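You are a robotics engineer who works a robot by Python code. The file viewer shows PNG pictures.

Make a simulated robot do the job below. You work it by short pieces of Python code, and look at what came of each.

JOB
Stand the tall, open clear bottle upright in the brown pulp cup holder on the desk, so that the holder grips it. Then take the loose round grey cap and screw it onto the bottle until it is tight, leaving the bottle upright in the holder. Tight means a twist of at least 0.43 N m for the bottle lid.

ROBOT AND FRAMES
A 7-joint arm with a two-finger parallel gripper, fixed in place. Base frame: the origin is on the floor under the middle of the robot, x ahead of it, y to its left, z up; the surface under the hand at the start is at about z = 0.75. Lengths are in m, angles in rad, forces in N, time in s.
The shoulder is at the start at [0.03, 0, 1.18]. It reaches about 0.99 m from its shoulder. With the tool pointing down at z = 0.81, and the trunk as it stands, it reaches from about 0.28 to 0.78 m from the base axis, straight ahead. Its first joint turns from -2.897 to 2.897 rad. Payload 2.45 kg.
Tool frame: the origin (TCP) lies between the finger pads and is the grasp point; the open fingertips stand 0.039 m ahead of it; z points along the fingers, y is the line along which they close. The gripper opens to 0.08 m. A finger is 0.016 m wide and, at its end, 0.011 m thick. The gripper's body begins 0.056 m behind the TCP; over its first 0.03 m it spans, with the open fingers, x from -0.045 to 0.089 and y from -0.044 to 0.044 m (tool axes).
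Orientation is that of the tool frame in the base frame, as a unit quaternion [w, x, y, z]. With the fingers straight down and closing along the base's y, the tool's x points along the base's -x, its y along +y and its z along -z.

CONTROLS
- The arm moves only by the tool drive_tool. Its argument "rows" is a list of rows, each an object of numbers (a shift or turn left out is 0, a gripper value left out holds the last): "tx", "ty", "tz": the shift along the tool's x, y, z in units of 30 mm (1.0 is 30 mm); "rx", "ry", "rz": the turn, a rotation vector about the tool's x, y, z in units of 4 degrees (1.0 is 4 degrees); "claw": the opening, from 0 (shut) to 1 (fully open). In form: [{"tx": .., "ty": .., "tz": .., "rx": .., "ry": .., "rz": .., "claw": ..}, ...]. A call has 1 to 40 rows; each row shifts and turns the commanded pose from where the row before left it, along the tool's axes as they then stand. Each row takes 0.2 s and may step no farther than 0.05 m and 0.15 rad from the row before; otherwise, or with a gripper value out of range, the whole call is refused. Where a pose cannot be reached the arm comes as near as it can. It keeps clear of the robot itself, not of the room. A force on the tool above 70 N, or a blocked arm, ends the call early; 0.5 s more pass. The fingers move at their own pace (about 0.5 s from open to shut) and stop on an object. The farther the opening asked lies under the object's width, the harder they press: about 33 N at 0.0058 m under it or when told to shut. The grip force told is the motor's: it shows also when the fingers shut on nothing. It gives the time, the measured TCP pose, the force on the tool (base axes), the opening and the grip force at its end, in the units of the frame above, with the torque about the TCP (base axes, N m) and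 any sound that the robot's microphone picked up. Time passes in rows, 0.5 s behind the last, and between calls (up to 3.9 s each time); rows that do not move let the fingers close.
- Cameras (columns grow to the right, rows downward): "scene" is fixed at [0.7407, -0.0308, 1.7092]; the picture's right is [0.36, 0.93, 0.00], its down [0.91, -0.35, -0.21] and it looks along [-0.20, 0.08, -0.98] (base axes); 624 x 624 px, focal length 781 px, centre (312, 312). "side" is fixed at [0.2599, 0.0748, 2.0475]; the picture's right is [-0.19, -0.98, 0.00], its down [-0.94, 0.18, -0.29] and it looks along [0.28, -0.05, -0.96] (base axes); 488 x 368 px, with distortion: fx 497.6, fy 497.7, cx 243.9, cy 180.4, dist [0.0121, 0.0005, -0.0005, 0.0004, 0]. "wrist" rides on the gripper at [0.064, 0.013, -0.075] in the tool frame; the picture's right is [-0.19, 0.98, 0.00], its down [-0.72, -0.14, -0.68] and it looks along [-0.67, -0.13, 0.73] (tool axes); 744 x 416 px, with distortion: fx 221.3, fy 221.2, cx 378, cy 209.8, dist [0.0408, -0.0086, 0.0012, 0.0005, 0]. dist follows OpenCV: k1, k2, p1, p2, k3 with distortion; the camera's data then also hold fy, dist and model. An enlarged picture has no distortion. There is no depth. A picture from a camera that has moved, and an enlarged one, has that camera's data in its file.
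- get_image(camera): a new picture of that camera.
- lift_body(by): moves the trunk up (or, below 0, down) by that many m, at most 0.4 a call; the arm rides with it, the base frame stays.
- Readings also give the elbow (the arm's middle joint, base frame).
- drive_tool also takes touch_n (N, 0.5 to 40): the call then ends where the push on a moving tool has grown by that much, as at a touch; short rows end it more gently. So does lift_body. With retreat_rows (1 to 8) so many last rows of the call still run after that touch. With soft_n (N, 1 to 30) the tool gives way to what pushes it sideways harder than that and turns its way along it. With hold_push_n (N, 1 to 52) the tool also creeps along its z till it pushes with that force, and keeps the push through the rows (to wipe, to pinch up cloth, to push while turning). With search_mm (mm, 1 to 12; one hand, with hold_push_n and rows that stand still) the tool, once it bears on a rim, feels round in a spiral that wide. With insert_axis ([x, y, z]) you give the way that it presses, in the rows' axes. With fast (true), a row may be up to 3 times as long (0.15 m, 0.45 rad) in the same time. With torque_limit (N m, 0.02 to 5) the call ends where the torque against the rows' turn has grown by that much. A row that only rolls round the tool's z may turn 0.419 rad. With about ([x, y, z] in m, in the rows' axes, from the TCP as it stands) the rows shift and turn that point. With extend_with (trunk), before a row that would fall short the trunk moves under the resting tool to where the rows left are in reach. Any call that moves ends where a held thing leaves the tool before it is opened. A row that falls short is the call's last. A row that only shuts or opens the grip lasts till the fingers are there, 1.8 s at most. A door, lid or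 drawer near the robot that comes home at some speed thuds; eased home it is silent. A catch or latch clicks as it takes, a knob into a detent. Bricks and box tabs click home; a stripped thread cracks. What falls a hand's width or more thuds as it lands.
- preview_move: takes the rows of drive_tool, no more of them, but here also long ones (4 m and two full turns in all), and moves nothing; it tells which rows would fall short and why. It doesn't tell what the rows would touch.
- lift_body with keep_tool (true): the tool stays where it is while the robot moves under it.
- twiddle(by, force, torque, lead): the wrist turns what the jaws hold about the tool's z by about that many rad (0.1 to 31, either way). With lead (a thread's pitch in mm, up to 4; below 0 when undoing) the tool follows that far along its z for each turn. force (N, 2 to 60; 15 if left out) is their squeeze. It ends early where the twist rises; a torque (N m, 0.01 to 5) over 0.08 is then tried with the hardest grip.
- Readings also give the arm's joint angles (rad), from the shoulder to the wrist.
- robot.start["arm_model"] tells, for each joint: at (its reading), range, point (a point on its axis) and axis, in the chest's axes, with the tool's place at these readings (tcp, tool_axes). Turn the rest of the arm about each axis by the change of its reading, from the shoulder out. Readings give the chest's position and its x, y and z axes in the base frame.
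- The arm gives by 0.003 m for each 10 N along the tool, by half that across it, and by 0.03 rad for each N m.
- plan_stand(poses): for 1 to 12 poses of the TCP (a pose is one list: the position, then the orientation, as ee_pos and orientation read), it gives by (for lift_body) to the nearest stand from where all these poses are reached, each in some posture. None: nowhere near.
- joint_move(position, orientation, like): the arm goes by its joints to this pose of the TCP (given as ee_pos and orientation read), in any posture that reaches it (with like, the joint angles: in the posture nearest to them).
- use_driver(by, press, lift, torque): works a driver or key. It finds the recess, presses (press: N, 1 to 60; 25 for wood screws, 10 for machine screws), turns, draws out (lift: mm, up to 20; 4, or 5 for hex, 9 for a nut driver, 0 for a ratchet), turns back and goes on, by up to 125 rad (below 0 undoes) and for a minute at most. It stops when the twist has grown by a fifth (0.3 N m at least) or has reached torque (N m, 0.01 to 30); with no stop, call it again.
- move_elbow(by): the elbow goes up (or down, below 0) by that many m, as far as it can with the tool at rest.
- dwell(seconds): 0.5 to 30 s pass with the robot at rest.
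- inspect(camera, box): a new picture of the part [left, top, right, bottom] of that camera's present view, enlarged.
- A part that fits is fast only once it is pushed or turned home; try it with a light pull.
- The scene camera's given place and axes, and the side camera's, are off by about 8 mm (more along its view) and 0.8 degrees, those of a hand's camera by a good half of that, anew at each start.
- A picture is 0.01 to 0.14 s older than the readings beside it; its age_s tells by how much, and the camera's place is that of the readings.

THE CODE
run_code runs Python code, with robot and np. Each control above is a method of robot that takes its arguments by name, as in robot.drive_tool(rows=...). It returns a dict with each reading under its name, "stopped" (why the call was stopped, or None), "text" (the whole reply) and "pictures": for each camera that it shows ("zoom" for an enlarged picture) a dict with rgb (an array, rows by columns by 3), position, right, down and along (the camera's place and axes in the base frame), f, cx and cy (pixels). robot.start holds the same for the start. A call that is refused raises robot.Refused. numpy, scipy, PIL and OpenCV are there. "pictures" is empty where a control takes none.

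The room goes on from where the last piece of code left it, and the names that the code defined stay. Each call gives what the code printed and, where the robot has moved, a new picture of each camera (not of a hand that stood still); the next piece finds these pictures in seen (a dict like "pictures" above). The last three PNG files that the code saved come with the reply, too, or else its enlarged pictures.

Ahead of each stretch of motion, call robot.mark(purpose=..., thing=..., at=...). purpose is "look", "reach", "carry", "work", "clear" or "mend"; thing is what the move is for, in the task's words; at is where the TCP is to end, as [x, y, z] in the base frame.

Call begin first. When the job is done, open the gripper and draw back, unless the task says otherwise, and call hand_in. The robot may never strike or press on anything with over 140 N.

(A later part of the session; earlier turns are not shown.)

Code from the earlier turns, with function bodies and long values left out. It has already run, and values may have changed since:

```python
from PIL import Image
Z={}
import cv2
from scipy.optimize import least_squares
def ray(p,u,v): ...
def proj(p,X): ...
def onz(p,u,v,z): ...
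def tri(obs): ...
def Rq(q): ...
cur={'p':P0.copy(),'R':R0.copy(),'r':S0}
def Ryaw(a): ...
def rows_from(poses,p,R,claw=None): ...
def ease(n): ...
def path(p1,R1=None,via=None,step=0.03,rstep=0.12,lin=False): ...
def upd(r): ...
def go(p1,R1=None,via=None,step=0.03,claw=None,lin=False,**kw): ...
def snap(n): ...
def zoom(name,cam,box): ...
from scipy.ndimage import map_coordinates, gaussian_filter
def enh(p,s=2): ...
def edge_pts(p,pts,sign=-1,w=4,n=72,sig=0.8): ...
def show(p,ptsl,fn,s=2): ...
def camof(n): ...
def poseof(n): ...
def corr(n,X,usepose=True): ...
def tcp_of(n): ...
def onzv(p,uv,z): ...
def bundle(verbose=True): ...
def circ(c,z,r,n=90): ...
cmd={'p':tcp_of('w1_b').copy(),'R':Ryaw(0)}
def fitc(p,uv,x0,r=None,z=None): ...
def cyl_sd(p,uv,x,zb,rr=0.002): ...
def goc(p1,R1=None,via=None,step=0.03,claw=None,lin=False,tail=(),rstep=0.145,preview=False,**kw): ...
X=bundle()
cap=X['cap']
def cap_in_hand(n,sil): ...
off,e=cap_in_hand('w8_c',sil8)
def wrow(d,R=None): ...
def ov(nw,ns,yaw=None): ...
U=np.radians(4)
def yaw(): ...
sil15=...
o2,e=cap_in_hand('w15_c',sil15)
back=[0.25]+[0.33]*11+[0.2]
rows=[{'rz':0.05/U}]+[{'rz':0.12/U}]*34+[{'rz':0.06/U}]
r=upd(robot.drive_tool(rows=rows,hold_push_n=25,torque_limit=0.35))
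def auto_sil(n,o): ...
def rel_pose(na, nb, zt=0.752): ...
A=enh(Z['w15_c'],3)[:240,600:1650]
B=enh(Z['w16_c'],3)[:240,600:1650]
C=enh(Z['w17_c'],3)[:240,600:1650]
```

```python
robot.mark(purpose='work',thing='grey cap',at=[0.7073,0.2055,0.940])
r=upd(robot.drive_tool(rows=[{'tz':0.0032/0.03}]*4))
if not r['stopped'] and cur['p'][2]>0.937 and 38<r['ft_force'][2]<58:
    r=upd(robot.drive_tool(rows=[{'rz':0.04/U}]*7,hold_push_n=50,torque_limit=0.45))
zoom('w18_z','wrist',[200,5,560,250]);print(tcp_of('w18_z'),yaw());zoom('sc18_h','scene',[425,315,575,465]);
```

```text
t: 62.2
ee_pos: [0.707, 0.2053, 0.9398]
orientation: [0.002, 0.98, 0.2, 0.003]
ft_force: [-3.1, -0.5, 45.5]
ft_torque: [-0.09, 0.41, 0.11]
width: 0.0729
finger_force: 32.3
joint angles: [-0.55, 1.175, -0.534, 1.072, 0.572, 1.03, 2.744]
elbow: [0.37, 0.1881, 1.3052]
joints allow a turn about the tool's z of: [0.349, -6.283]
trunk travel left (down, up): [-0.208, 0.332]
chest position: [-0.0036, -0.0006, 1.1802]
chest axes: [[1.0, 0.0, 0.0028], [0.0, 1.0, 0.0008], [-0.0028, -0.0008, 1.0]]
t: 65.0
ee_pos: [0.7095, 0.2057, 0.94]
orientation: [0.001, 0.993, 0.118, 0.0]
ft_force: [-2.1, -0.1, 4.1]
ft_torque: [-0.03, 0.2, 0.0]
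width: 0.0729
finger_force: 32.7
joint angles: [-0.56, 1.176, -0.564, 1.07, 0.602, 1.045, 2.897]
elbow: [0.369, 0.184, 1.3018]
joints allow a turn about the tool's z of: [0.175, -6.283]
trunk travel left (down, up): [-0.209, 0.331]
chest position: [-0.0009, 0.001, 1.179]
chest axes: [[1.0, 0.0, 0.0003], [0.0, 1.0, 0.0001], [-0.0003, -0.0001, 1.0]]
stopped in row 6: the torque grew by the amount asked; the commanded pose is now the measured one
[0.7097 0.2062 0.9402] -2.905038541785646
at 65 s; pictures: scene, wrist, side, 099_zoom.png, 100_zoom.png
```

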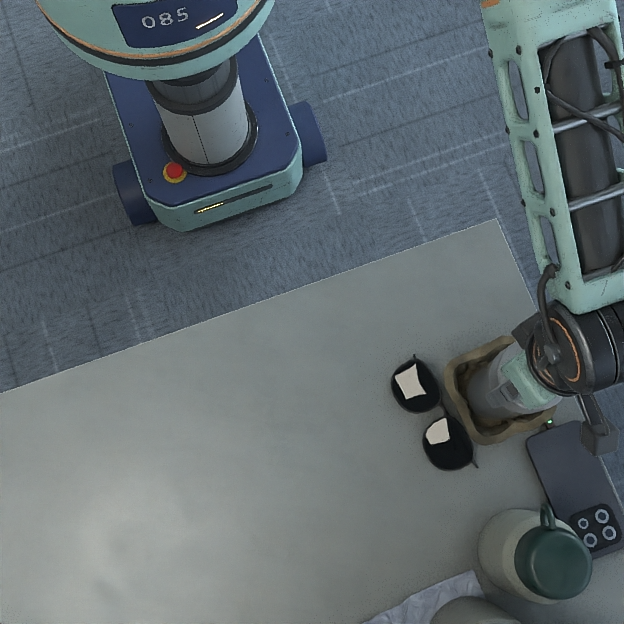

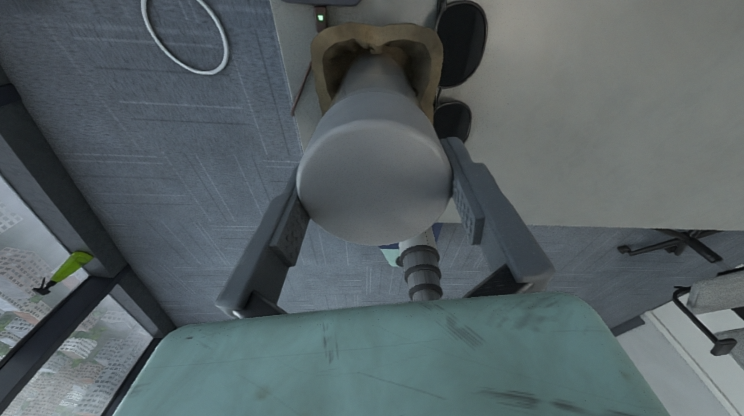

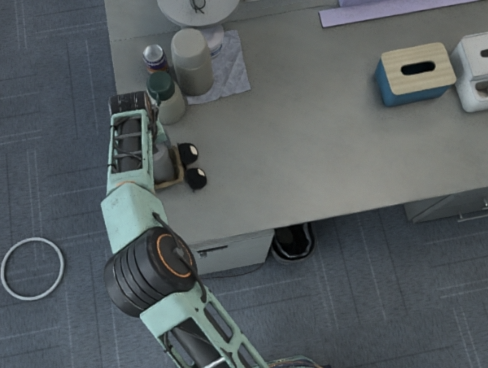

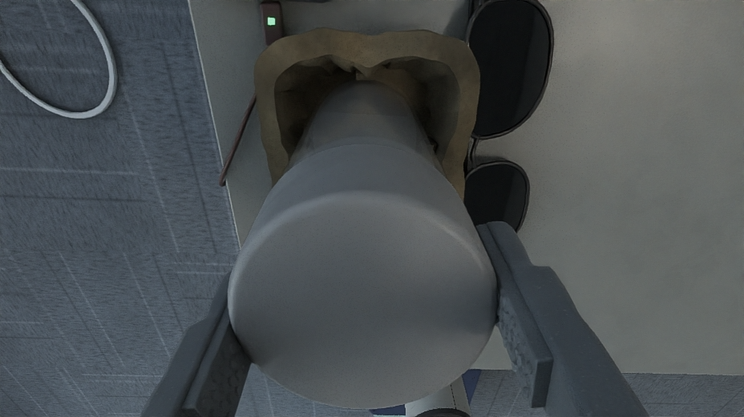

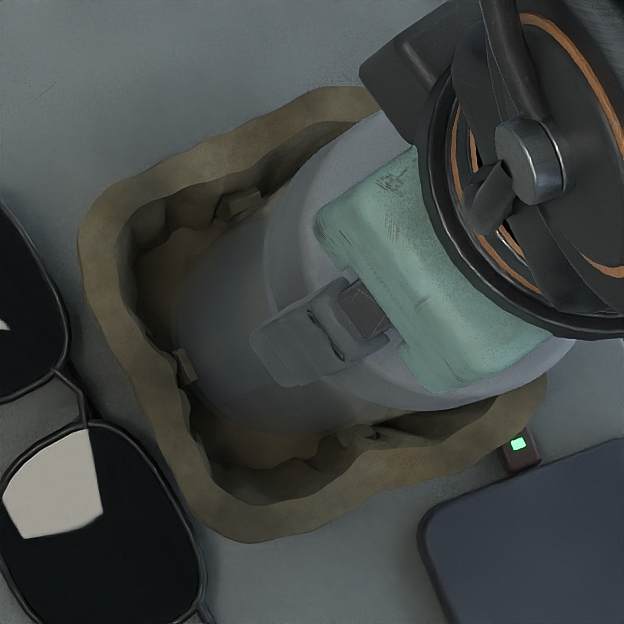

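```python
robot.mark(purpose='work',thing='grey cap',at=[0.7078,0.2056,0.941])
Rt=Ryaw(yaw())
rows=rows_from([(tcp_of('w18_z')+[-0.0019,-0.0005,0.0007],Rt)],tcp_of('w18_z'),cur['R'],claw=1.0)+[{'claw':1.0}]
r=upd(robot.drive_tool(rows=rows))
zoom('w19_c','wrist',[210,85,540,270]);print(tcp_of('w19_c'),yaw());zoom('sc19_h','scene',[425,315,575,465])
def cap_fit(n,o):
    p=corr(n,X);t=tcp_of(n);h=cap[2]-cap[4]
    for it in range(4):
        s_=auto_sil(n,o)
        f=least_squares(lambda x:cyl_sd(p,s_,np.r_[t+x/1000,cap[3]],t[2]+x[2]/1000-h),[0.5,0.5,-6.],diff_step=1e-3,loss='soft_l1')
        o=Z[n]['R'].T@f.x/1000
    print(n,'in hand',o,'world',t+f.x/1000,np.median(np.abs(f.fun)),len(s_));show(p,[s_],'a.png');return o
o3=cap_fit('w19_c',np.array([0.0004,0,0.0045]))
```

```text
t: 65.7
ee_pos: [0.7084, 0.2059, 0.9383]
orientation: [0.001, 0.993, 0.118, 0.0]
ft_force: [0.3, 0.2, -0.2]
ft_torque: [-0.01, 0.0, -0.02]
width: 0.08
finger_force: 0.0
joint angles: [-0.56, 1.176, -0.562, 1.079, 0.604, 1.038, 2.894]
elbow: [0.3724, 0.1884, 1.3046]
joints allow a turn about the tool's z of: [0.175, -6.283]
trunk travel left (down, up): [-0.209, 0.331]
chest position: [0.0008, -0.0002, 1.1792]
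chest axes: [[1.0, 0.0, -0.0003], [0.0, 1.0, -0.0001], [0.0003, 0.0001, 1.0]]
[0.709  0.2059 0.9384] -2.905038541785646
w19_c in hand [-0.0006  0.0002  0.0019] world [0.7085 0.2055 0.9365] 0.46426732108234603 124
at 66 s; pictures: scene, wrist, side, a.png
```

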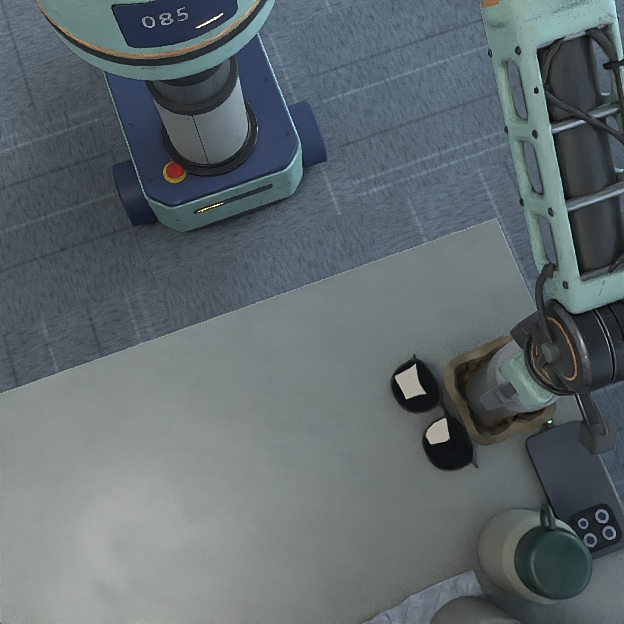

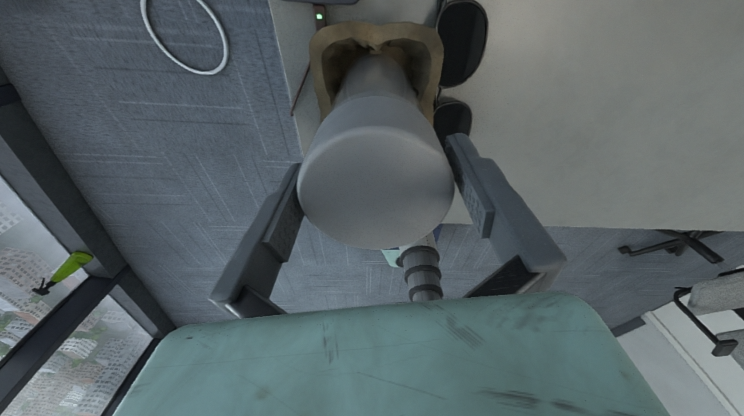

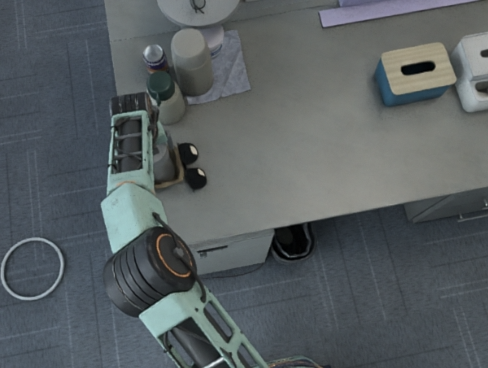

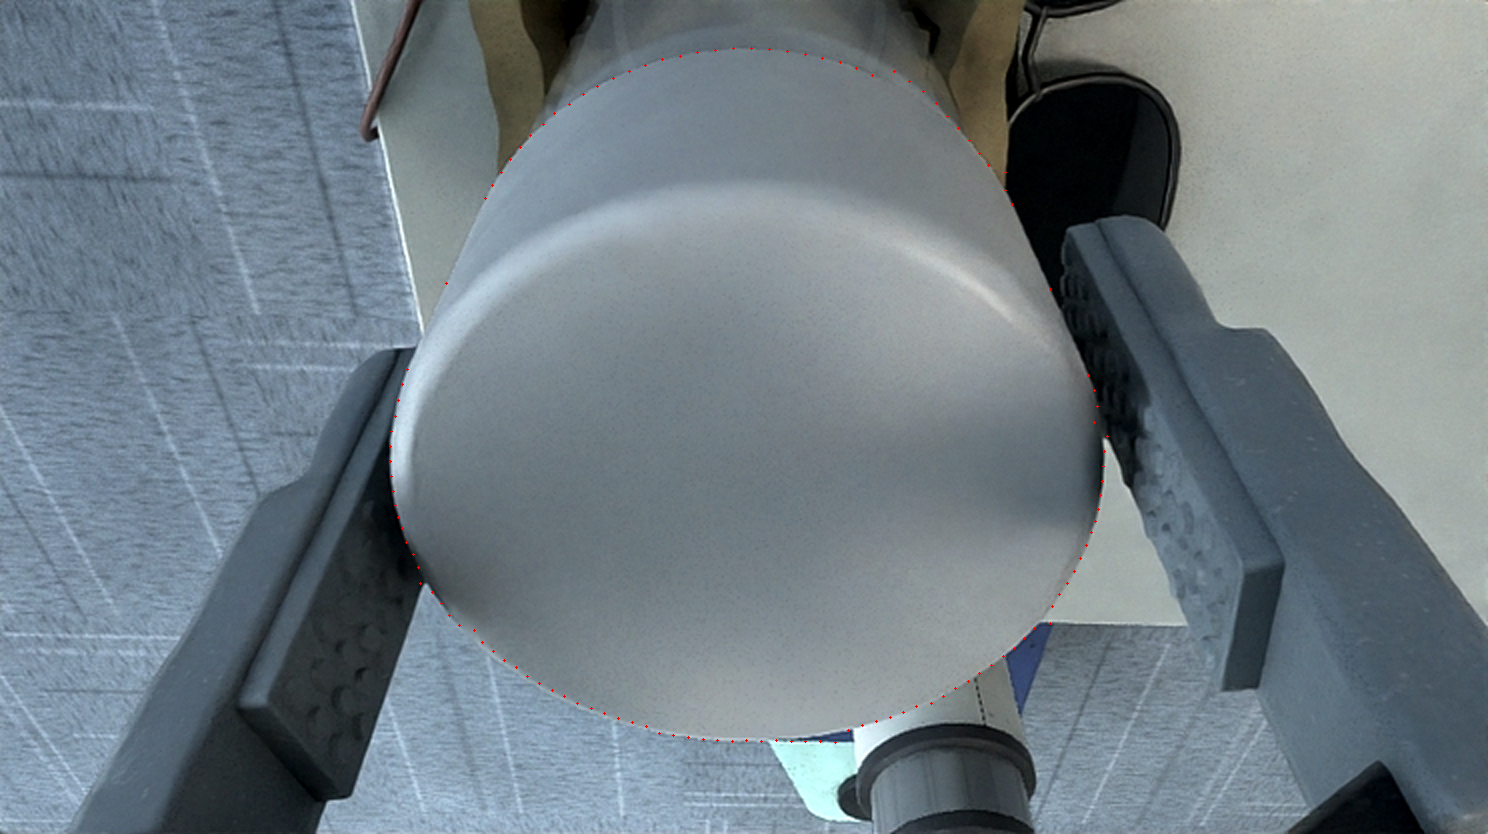

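```python
robot.mark(purpose='work',thing='grey cap',at=[0.7085,0.2055,0.941])
rows=[{'tx':float(o3[0]/0.03),'ty':float(o3[1]/0.03),'tz':-0.1,'rz':-0.13/U}]+[{'rz':-a/U} for a in (0.26,0.26,0.15)]+[{},{'claw':0.0}]
r=upd(robot.drive_tool(rows=rows))
z0=cur['p'][2];y0=yaw()
if not r['stopped'] and abs(r['width']-0.0729)<0.001:
    r=upd(robot.drive_tool(rows=[{'tz':d/0.03} for d in (0.006,0.008,0.008,0.006,0.004)]))
    if not r['stopped'] and cur['p'][2]>z0-0.003 and 42<r['ft_force'][2]<63:
        r=upd(robot.drive_tool(rows=[{'rz':0.03/U}]*8,torque_limit=0.68))
zoom('w20_z','wrist',[200,5,560,250]);print(tcp_of('w20_z'),y0,yaw());zoom('sc20_h','scene',[425,315,575,465]);
```

```text
t: 68.3
ee_pos: [0.7086, 0.2053, 0.9423]
orientation: [0.001, 0.868, 0.496, -0.001]
ft_force: [-0.2, -0.3, -0.5]
mean force: [-0.25, 0.06, -0.25]
ft_torque: [0.0, 0.02, 0.0]
width: 0.0719
finger_force: 33.2
joint angles: [-0.494, 1.138, -0.408, 1.082, 0.438, 1.002, 2.168]
elbow: [0.3748, 0.1675, 1.3164]
joints allow a turn about the tool's z of: [1.047, -5.76]
trunk travel left (down, up): [-0.209, 0.331]
chest position: [0.0009, -0.0003, 1.1792]
chest axes: [[1.0, 0.0, -0.0005], [0.0, 1.0, -0.0001], [0.0005, 0.0001, 1.0]]
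[0.7084 0.2053 0.9411] -2.1033014410520483 -2.1033014410520483
at 68 s; pictures: scene, wrist, side, 107_zoom.png, 108_zoom.png
```

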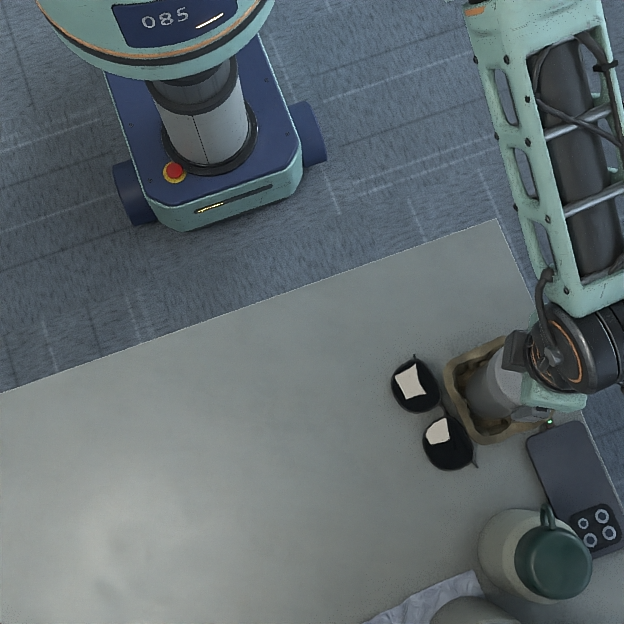

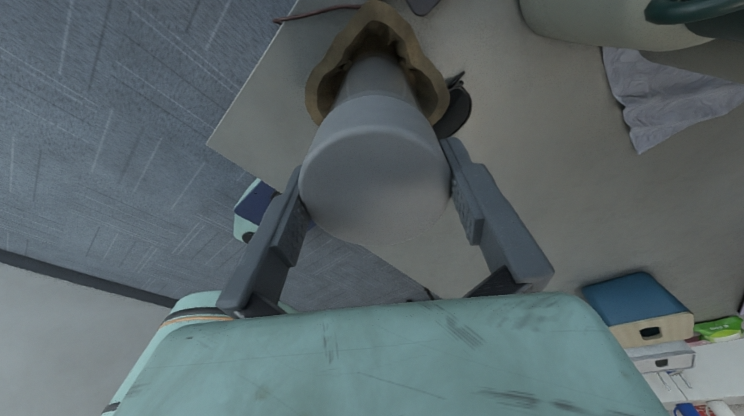

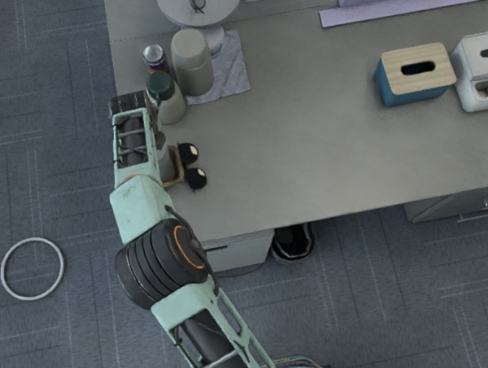

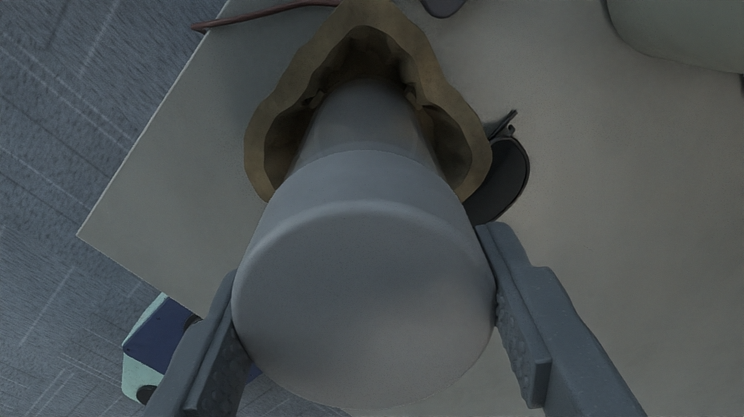

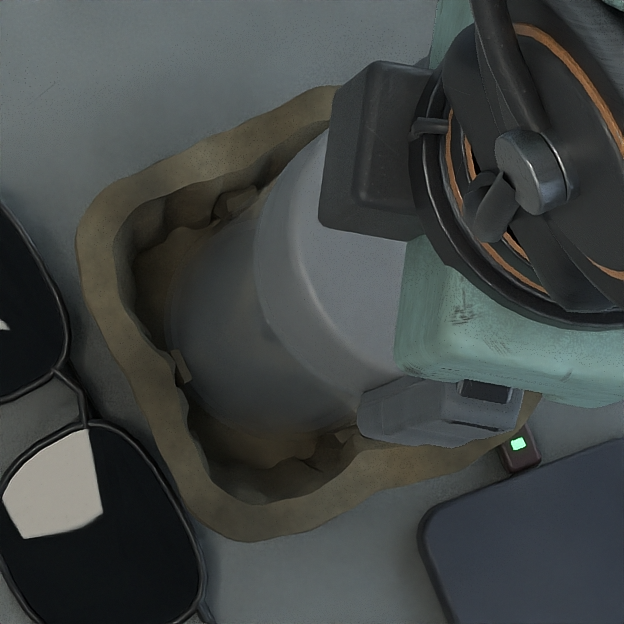

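```python
robot.mark(purpose='work',thing='grey cap',at=[0.7085,0.2055,0.941])
r=upd(robot.drive_tool(rows=[{'tz':d/0.03} for d in (0.006,0.008,0.008,0.006,0.004)]))
if not r['stopped'] and cur['p'][2]>z0-0.004 and 42<r['ft_force'][2]<64:
    r=upd(robot.drive_tool(rows=[{'rz':0.03/U}]*8,torque_limit=0.68))
zoom('w21_z','wrist',[200,5,560,250]);print(tcp_of('w21_z'),y0,yaw());zoom('sc21_h','scene',[425,315,575,465]);
```

```text
t: 69.6
ee_pos: [0.7089, 0.206, 0.9407]
orientation: [0.002, 0.868, 0.496, -0.002]
ft_force: [-5.4, -2.0, 58.6]
ft_torque: [-0.24, 0.74, -0.01]
width: 0.0719
finger_force: 31.8
joint angles: [-0.489, 1.159, -0.41, 1.049, 0.438, 1.018, 2.176]
elbow: [0.3757, 0.1686, 1.3111]
joints allow a turn about the tool's z of: [1.047, -5.76]
trunk travel left (down, up): [-0.209, 0.331]
chest position: [-0.0035, -0.0018, 1.1799]
chest axes: [[1.0, 0.0, 0.0037], [0.0, 1.0, 0.0011], [-0.0037, -0.0011, 1.0]]
t: 72.3
ee_pos: [0.7094, 0.2064, 0.9405]
orientation: [0.002, 0.917, 0.399, 0.005]
ft_force: [-2.0, -0.7, 57.5]
ft_torque: [-0.05, 0.63, 0.53]
width: 0.0719
finger_force: 31.8
joint angles: [-0.51, 1.161, -0.45, 1.061, 0.487, 1.011, 2.368]
elbow: [0.3765, 0.171, 1.309]
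joints allow a turn about the tool's z of: [0.698, -6.109]
trunk travel left (down, up): [-0.209, 0.331]
chest position: [-0.0032, -0.0017, 1.1796]
chest axes: [[1.0, 0.0, 0.0035], [0.0, 1.0, 0.0011], [-0.0035, -0.0011, 1.0]]
[0.7099 0.2059 0.9408] -2.1033014410520483 -2.3207507854443628
at 72 s; pictures: scene, wrist, side, 112_zoom.png, 113_zoom.png
```

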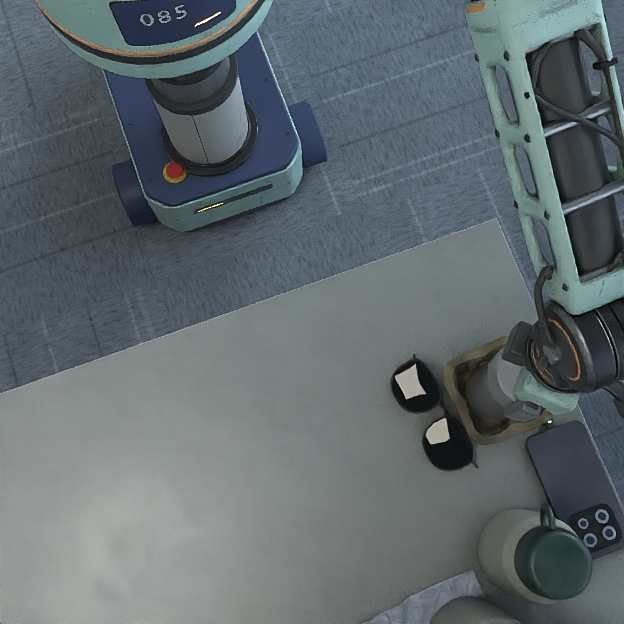

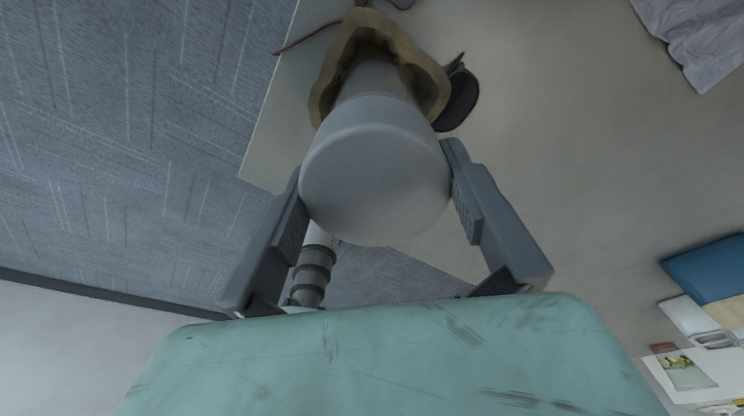

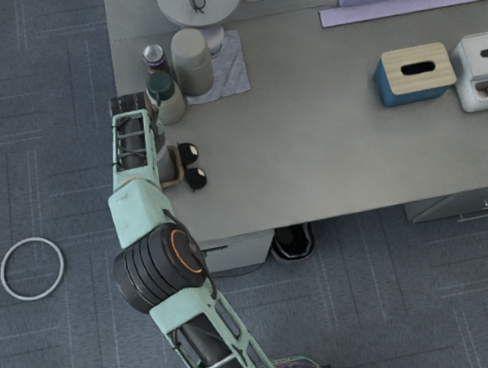

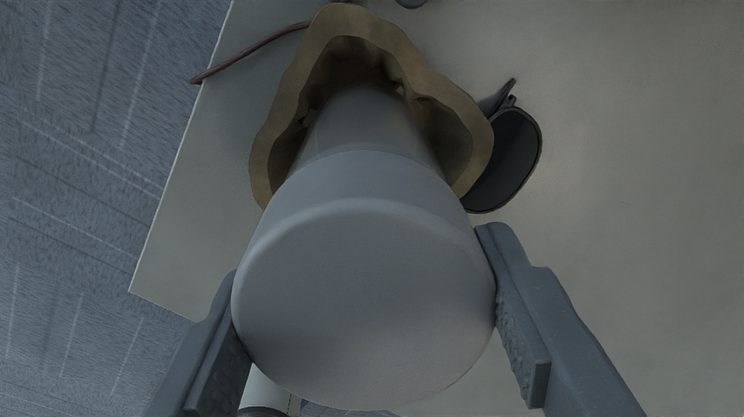

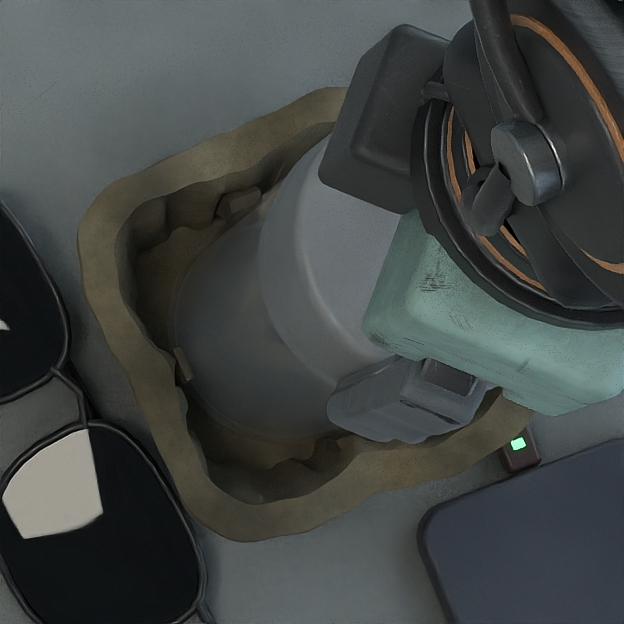

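```python
zoom('w21_q','wrist',[285,5,475,111])
robot.mark(purpose='work',thing='grey cap',at=[0.7085,0.2055,0.945])
r=upd(robot.drive_tool(rows=[{'tz':-d/0.03} for d in (0.006,0.009,0.009,0.006,0.0035,0.002)]+[{},{}]))
zoom('w22_q','wrist',[285,5,475,111]);print(tcp_of('w22_q'),yaw());zoom('sc22_h','scene',[425,315,575,465])
Image.fromarray(np.vstack([enh(Z['w21_q'],2),enh(Z['w22_q'],2)])).save('a.png')
Image.fromarray(np.hstack([enh(Z['sc20_h'],2)[150:1150,100:900],enh(Z['sc22_h'],2)[150:1150,100:900]])).save('b.png')
```

```text
t: 73.9
ee_pos: [0.7099, 0.206, 0.9446]
orientation: [0.003, 0.921, 0.39, 0.001]
ft_force: [-0.9, 0.7, -1.6]
mean force: [0.06, -0.05, -1.55]
ft_torque: [0.03, -0.05, 0.02]
width: 0.0719
finger_force: 33.1
joint angles: [-0.517, 1.143, -0.456, 1.084, 0.485, 1.011, 2.384]
elbow: [0.3692, 0.173, 1.3157]
joints allow a turn about the tool's z of: [0.698, -6.109]
trunk travel left (down, up): [-0.209, 0.331]
chest position: [0.0001, 0.0004, 1.1791]
chest axes: [[1.0, 0.0, -0.0005], [0.0, 1.0, -0.0002], [0.0005, 0.0002, 1.0]]
[0.7098 0.2063 0.9437] -2.3404754245887194
at 74 s; pictures: scene, wrist, side, a.png, b.png
```

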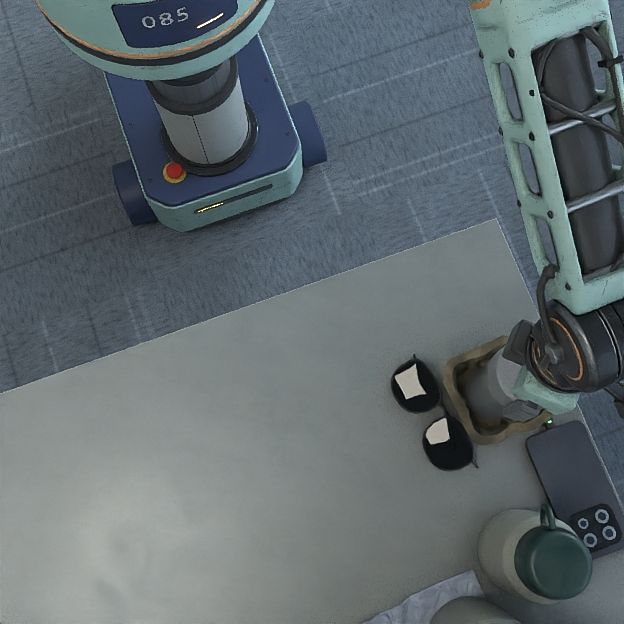

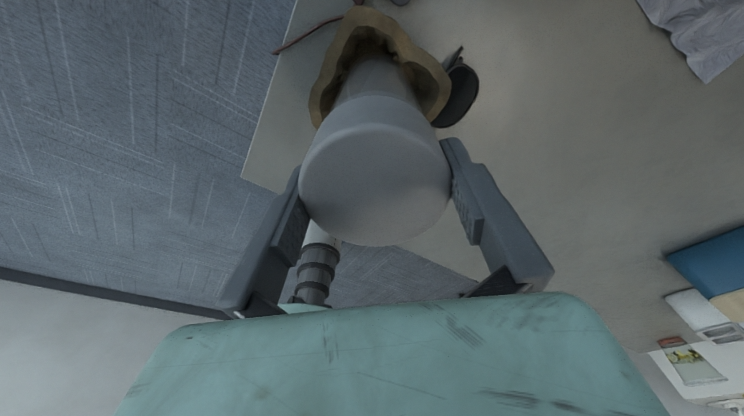

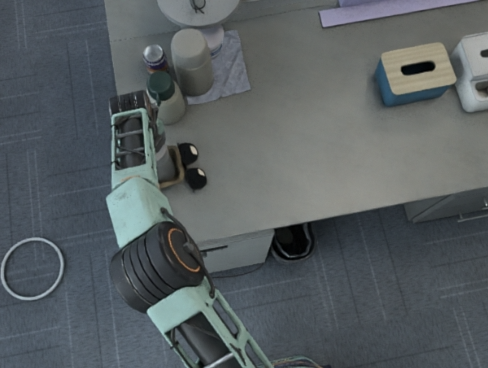

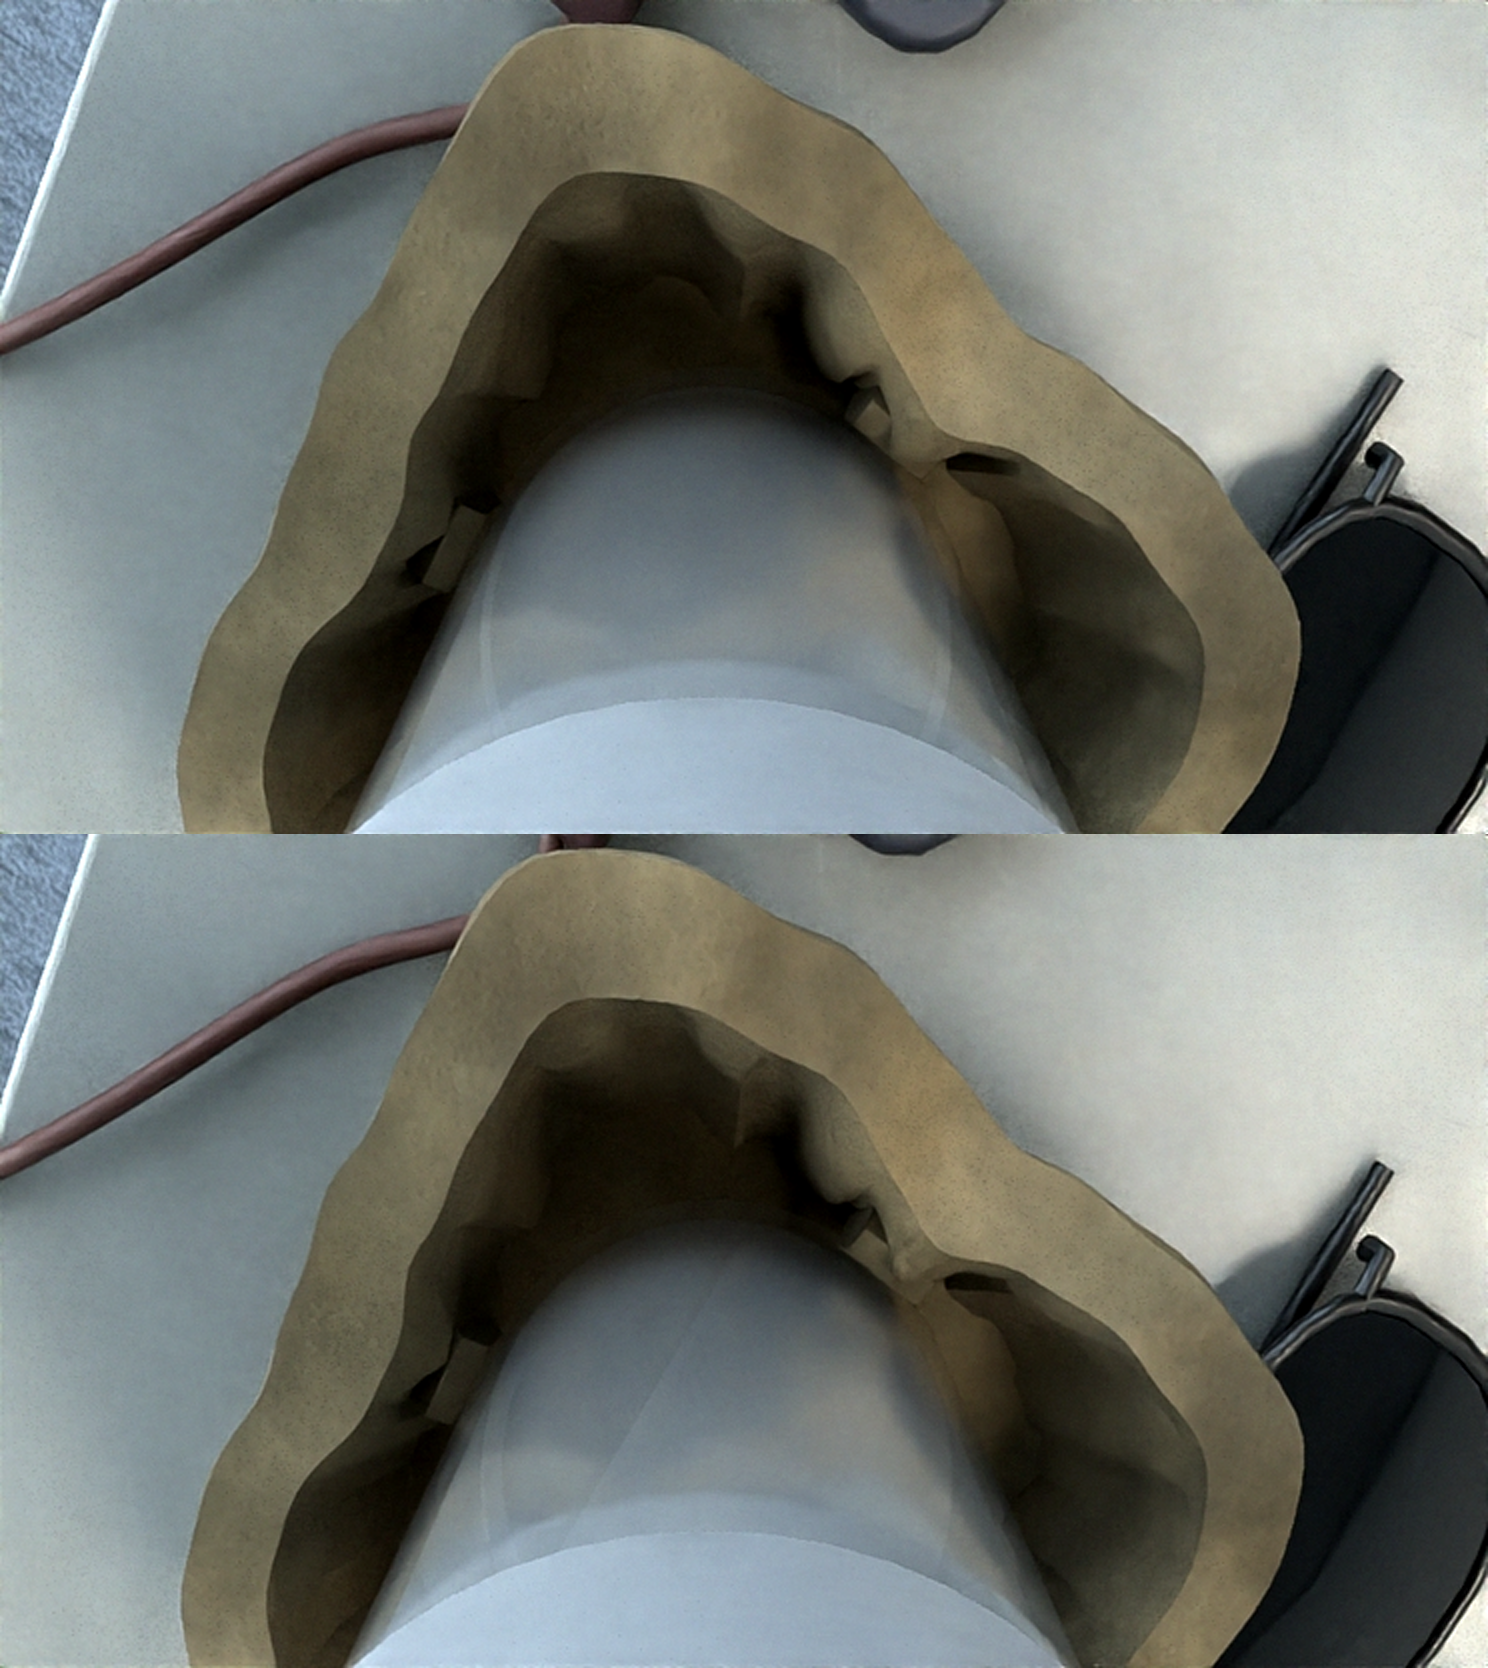

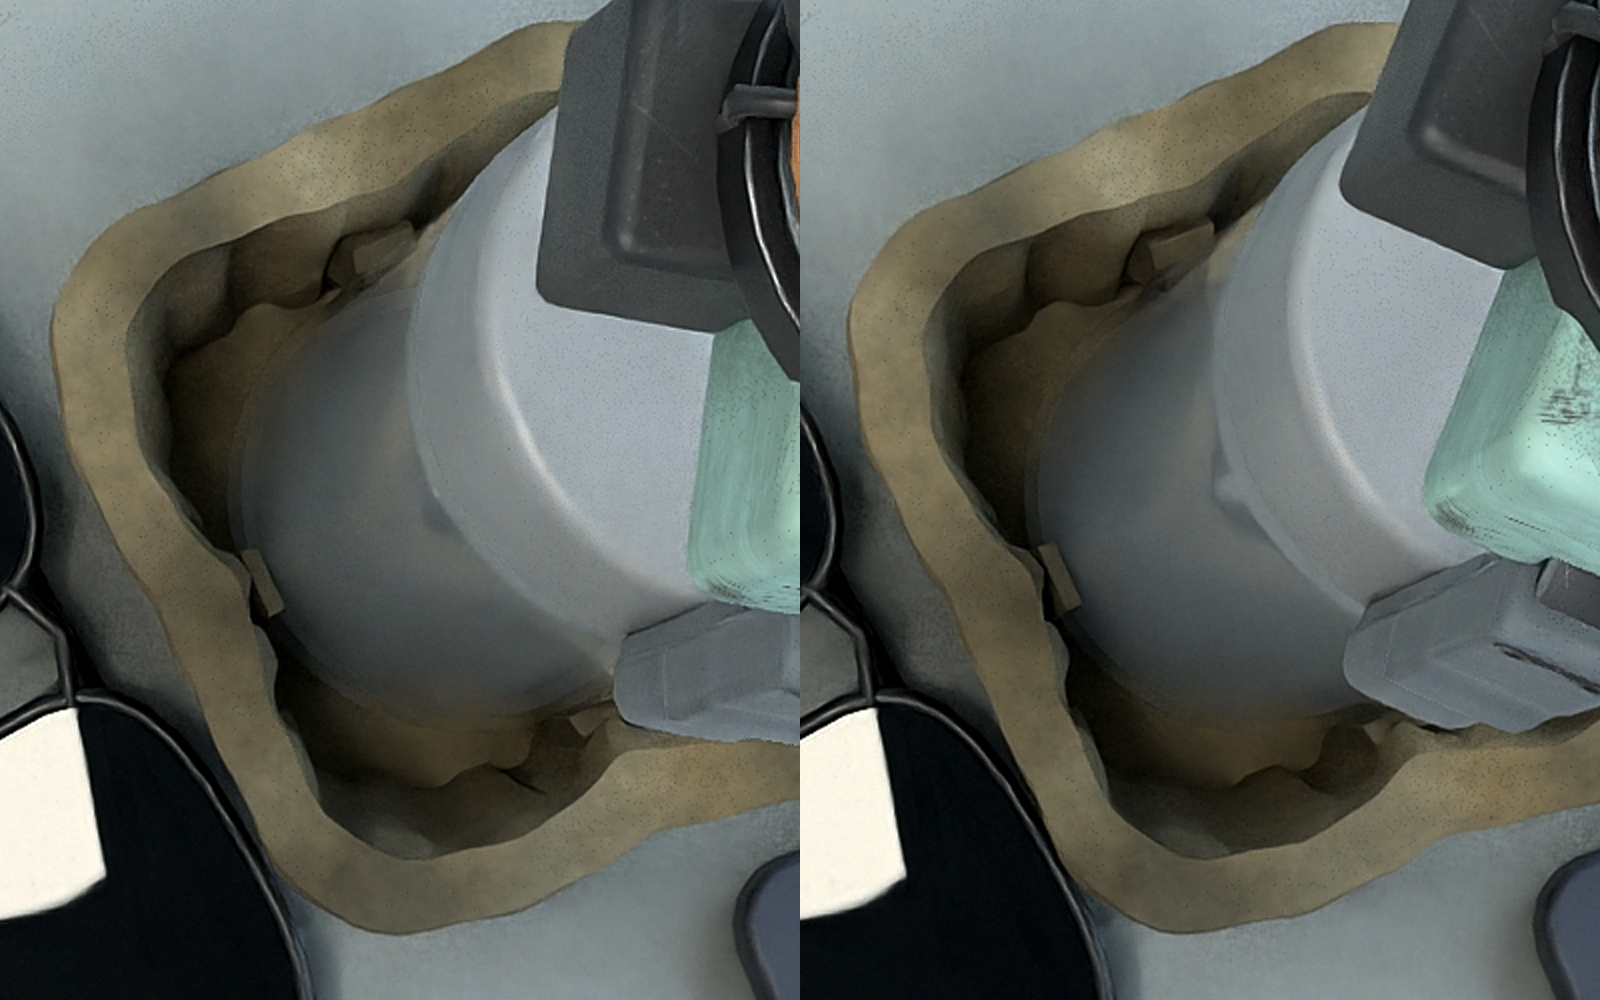

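```python
robot.mark(purpose='work',thing='clear bottle',at=[0.709,0.206,0.941])
r=upd(robot.drive_tool(rows=[{'tz':d/0.03} for d in (0.0025,0.003,0.003)]))
if r['ft_force'][2]>4:
    robot.mark(purpose='clear',thing='grey cap',at=[0.60,0.13,1.07])
    r=upd(robot.drive_tool(rows=[{'tz':-0.004/0.03,'claw':1.0},{'claw':1.0}]))
    if r['width']>0.079 and np.linalg.norm(r['ft_force'])<2.5:
        cmd['p'],cmd['R']=cur['p'].copy(),cur['R'].copy();p_=cur['p']
        r=goc([0.60,0.13,1.07],via=[p_+[0,0,0.06],p_+[0,0,0.11],p_+[0,0,0.13]],step=0.03)
zoom('sc23_h','scene',[435,305,585,455]);zoom('si23_h','side',[108,118,208,194]);
```

```text
t: 74.8
ee_pos: [0.7087, 0.2051, 0.9409]
orientation: [0.003, 0.921, 0.39, 0.002]
ft_force: [-0.7, -0.6, 8.7]
ft_torque: [0.03, 0.06, 0.0]
width: 0.0719
finger_force: 32.5
joint angles: [-0.515, 1.147, -0.456, 1.086, 0.487, 1.004, 2.382]
elbow: [0.3738, 0.1714, 1.3149]
joints allow a turn about the tool's z of: [0.698, -6.109]
trunk travel left (down, up): [-0.209, 0.331]
chest position: [0.0004, 0.0, 1.1797]
chest axes: [[1.0, 0.0, 0.0002], [0.0, 1.0, 0.0001], [-0.0002, -0.0001, 1.0]]
t: 75.7
ee_pos: [0.7084, 0.2058, 0.9397]
orientation: [0.0, 0.921, 0.39, -0.001]
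ft_force: [0.4, 0.5, 0.4]
ft_torque: [0.01, -0.02, 0.02]
width: 0.08
finger_force: 0.0
joint angles: [-0.511, 1.148, -0.452, 1.08, 0.489, 1.012, 2.382]
elbow: [0.3748, 0.1741, 1.3158]
joints allow a turn about the tool's z of: [0.698, -6.109]
trunk travel left (down, up): [-0.209, 0.331]
chest position: [0.0005, -0.0012, 1.1786]
chest axes: [[1.0, 0.0, -0.0004], [0.0, 1.0, -0.0001], [0.0004, 0.0001, 1.0]]
t: 78.4
ee_pos: [0.5964, 0.1305, 1.0709]
orientation: [0.001, 0.921, 0.39, 0.002]
ft_force: [-0.2, -0.6, -1.1]
ft_torque: [-0.02, -0.01, -0.02]
width: 0.08
finger_force: 0.1
joint angles: [-0.593, 0.686, -0.525, 1.648, 0.41, 0.918, 2.255]
elbow: [0.2748, 0.141, 1.474]
joints allow a turn about the tool's z of: [1.222, -6.283]
trunk travel left (down, up): [-0.209, 0.331]
chest position: [0.0004, -0.0013, 1.1786]
chest axes: [[1.0, 0.0, -0.0003], [0.0, 1.0, -0.0001], [0.0003, 0.0001, 1.0]]
stopped: None
at 78 s; pictures: scene, wrist, side, 123_zoom.png, 124_zoom.png
```

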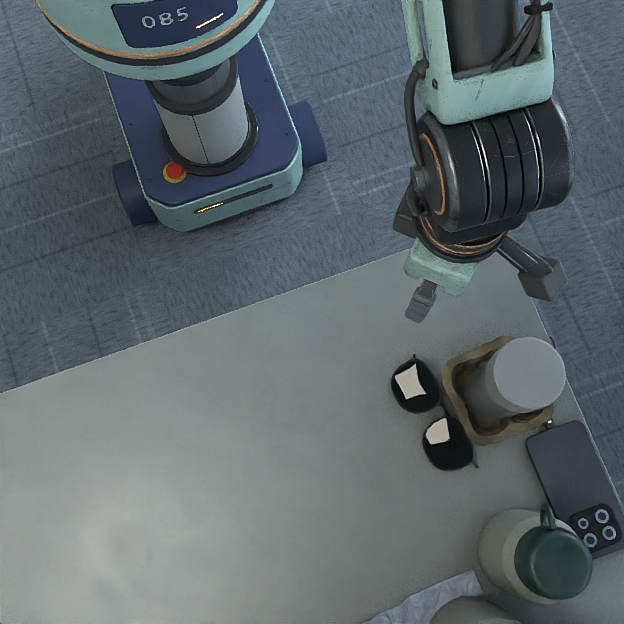

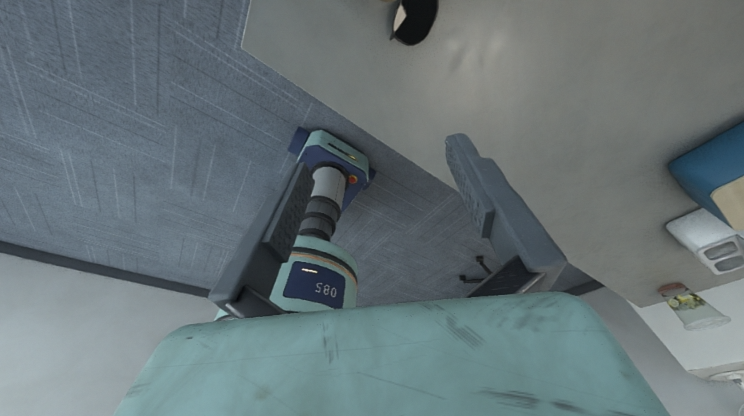

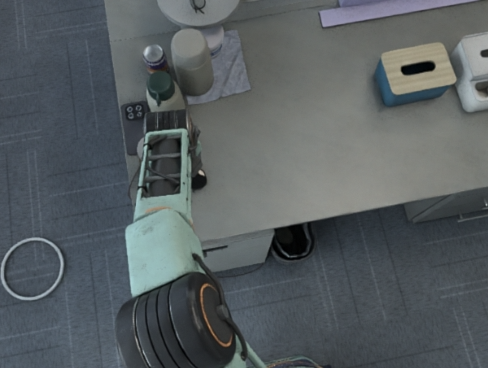

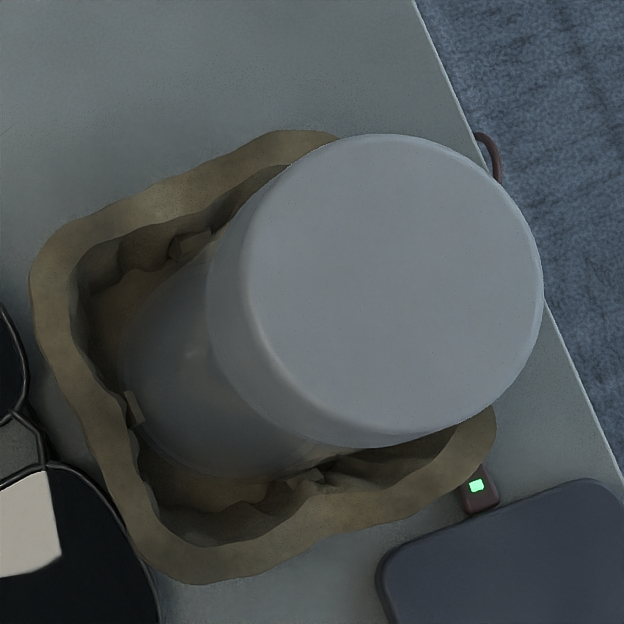

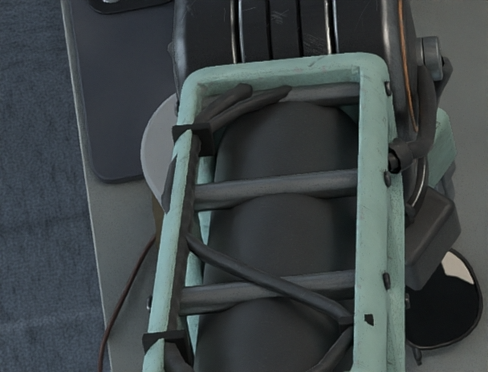

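```python
p=corr('sc23_h',X)
sil=[(385,134),(440,144),(490,174),(527,222),(543,290),(530,355),(495,405),(440,432),(370,447),(310,438),(325,147),(283,174),(232,222)]
f=least_squares(lambda x:cyl_sd(p,sil,np.r_[x,0.9365,cap[3]],0.9365-0.036),[0.708,0.205],x_scale=0.001,diff_step=1e-4);print(f.x,np.abs(f.fun).mean())
show(p,[proj(p,circ(f.x,0.9345,cap[3])),proj(p,circ(f.x,0.755,0.0335))],'a.png')
```

```text
[0.7087 0.2028] 0.9343015492084361
at 78 s; pictures: a.png
```

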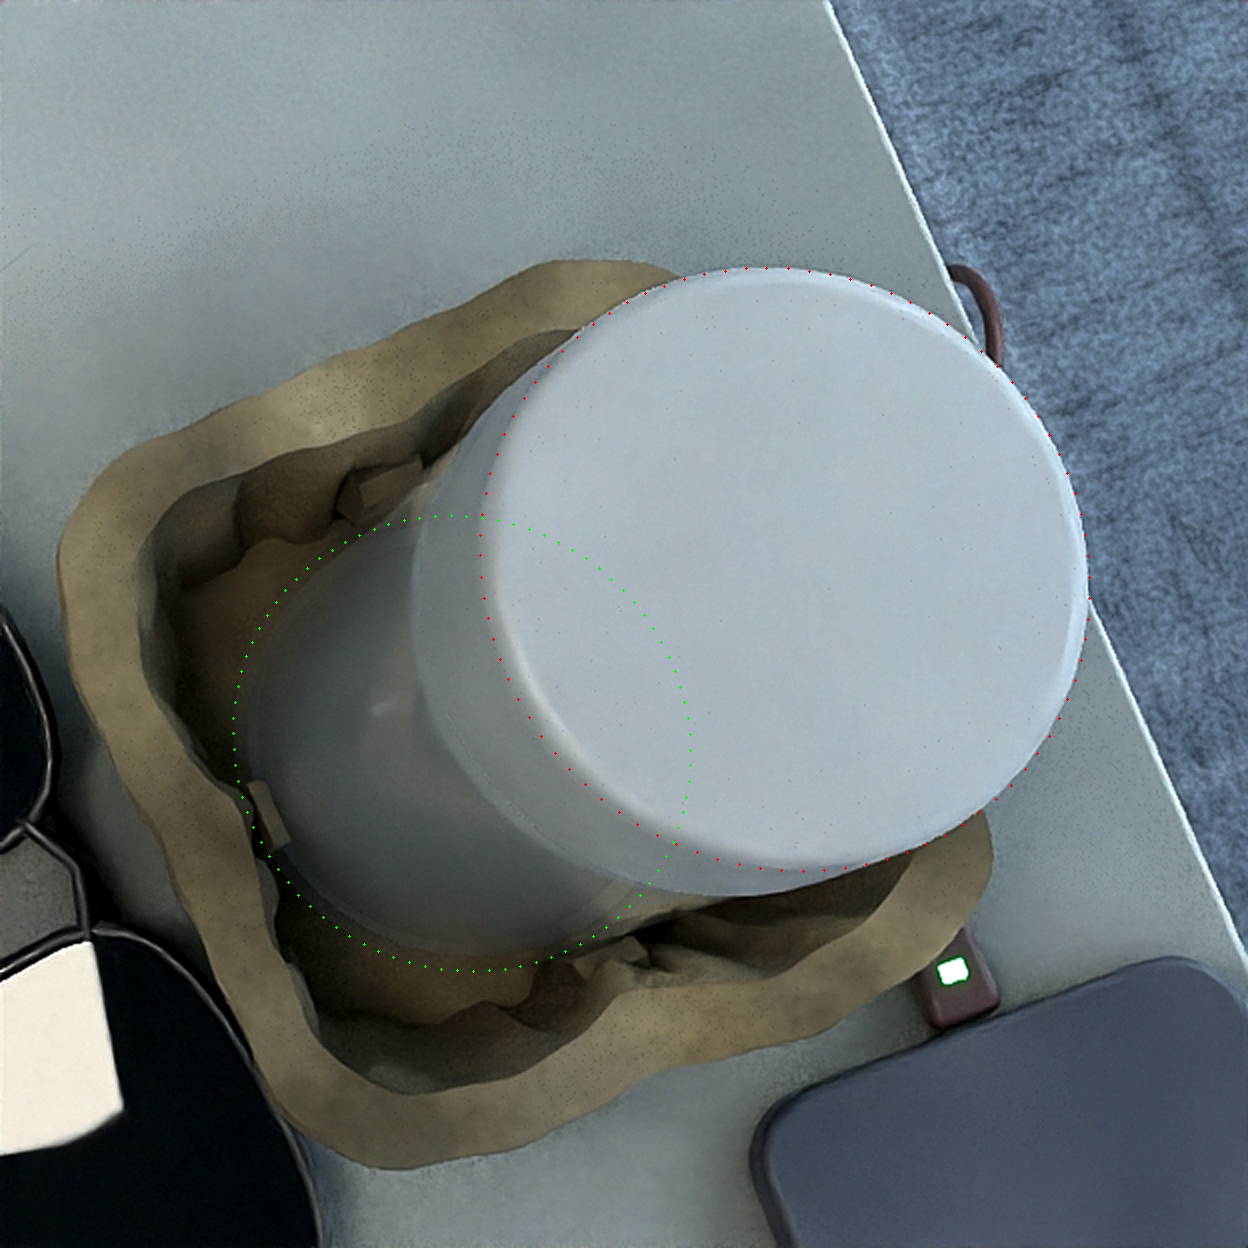

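Request:
hand_in()

```text
Handed in.
```

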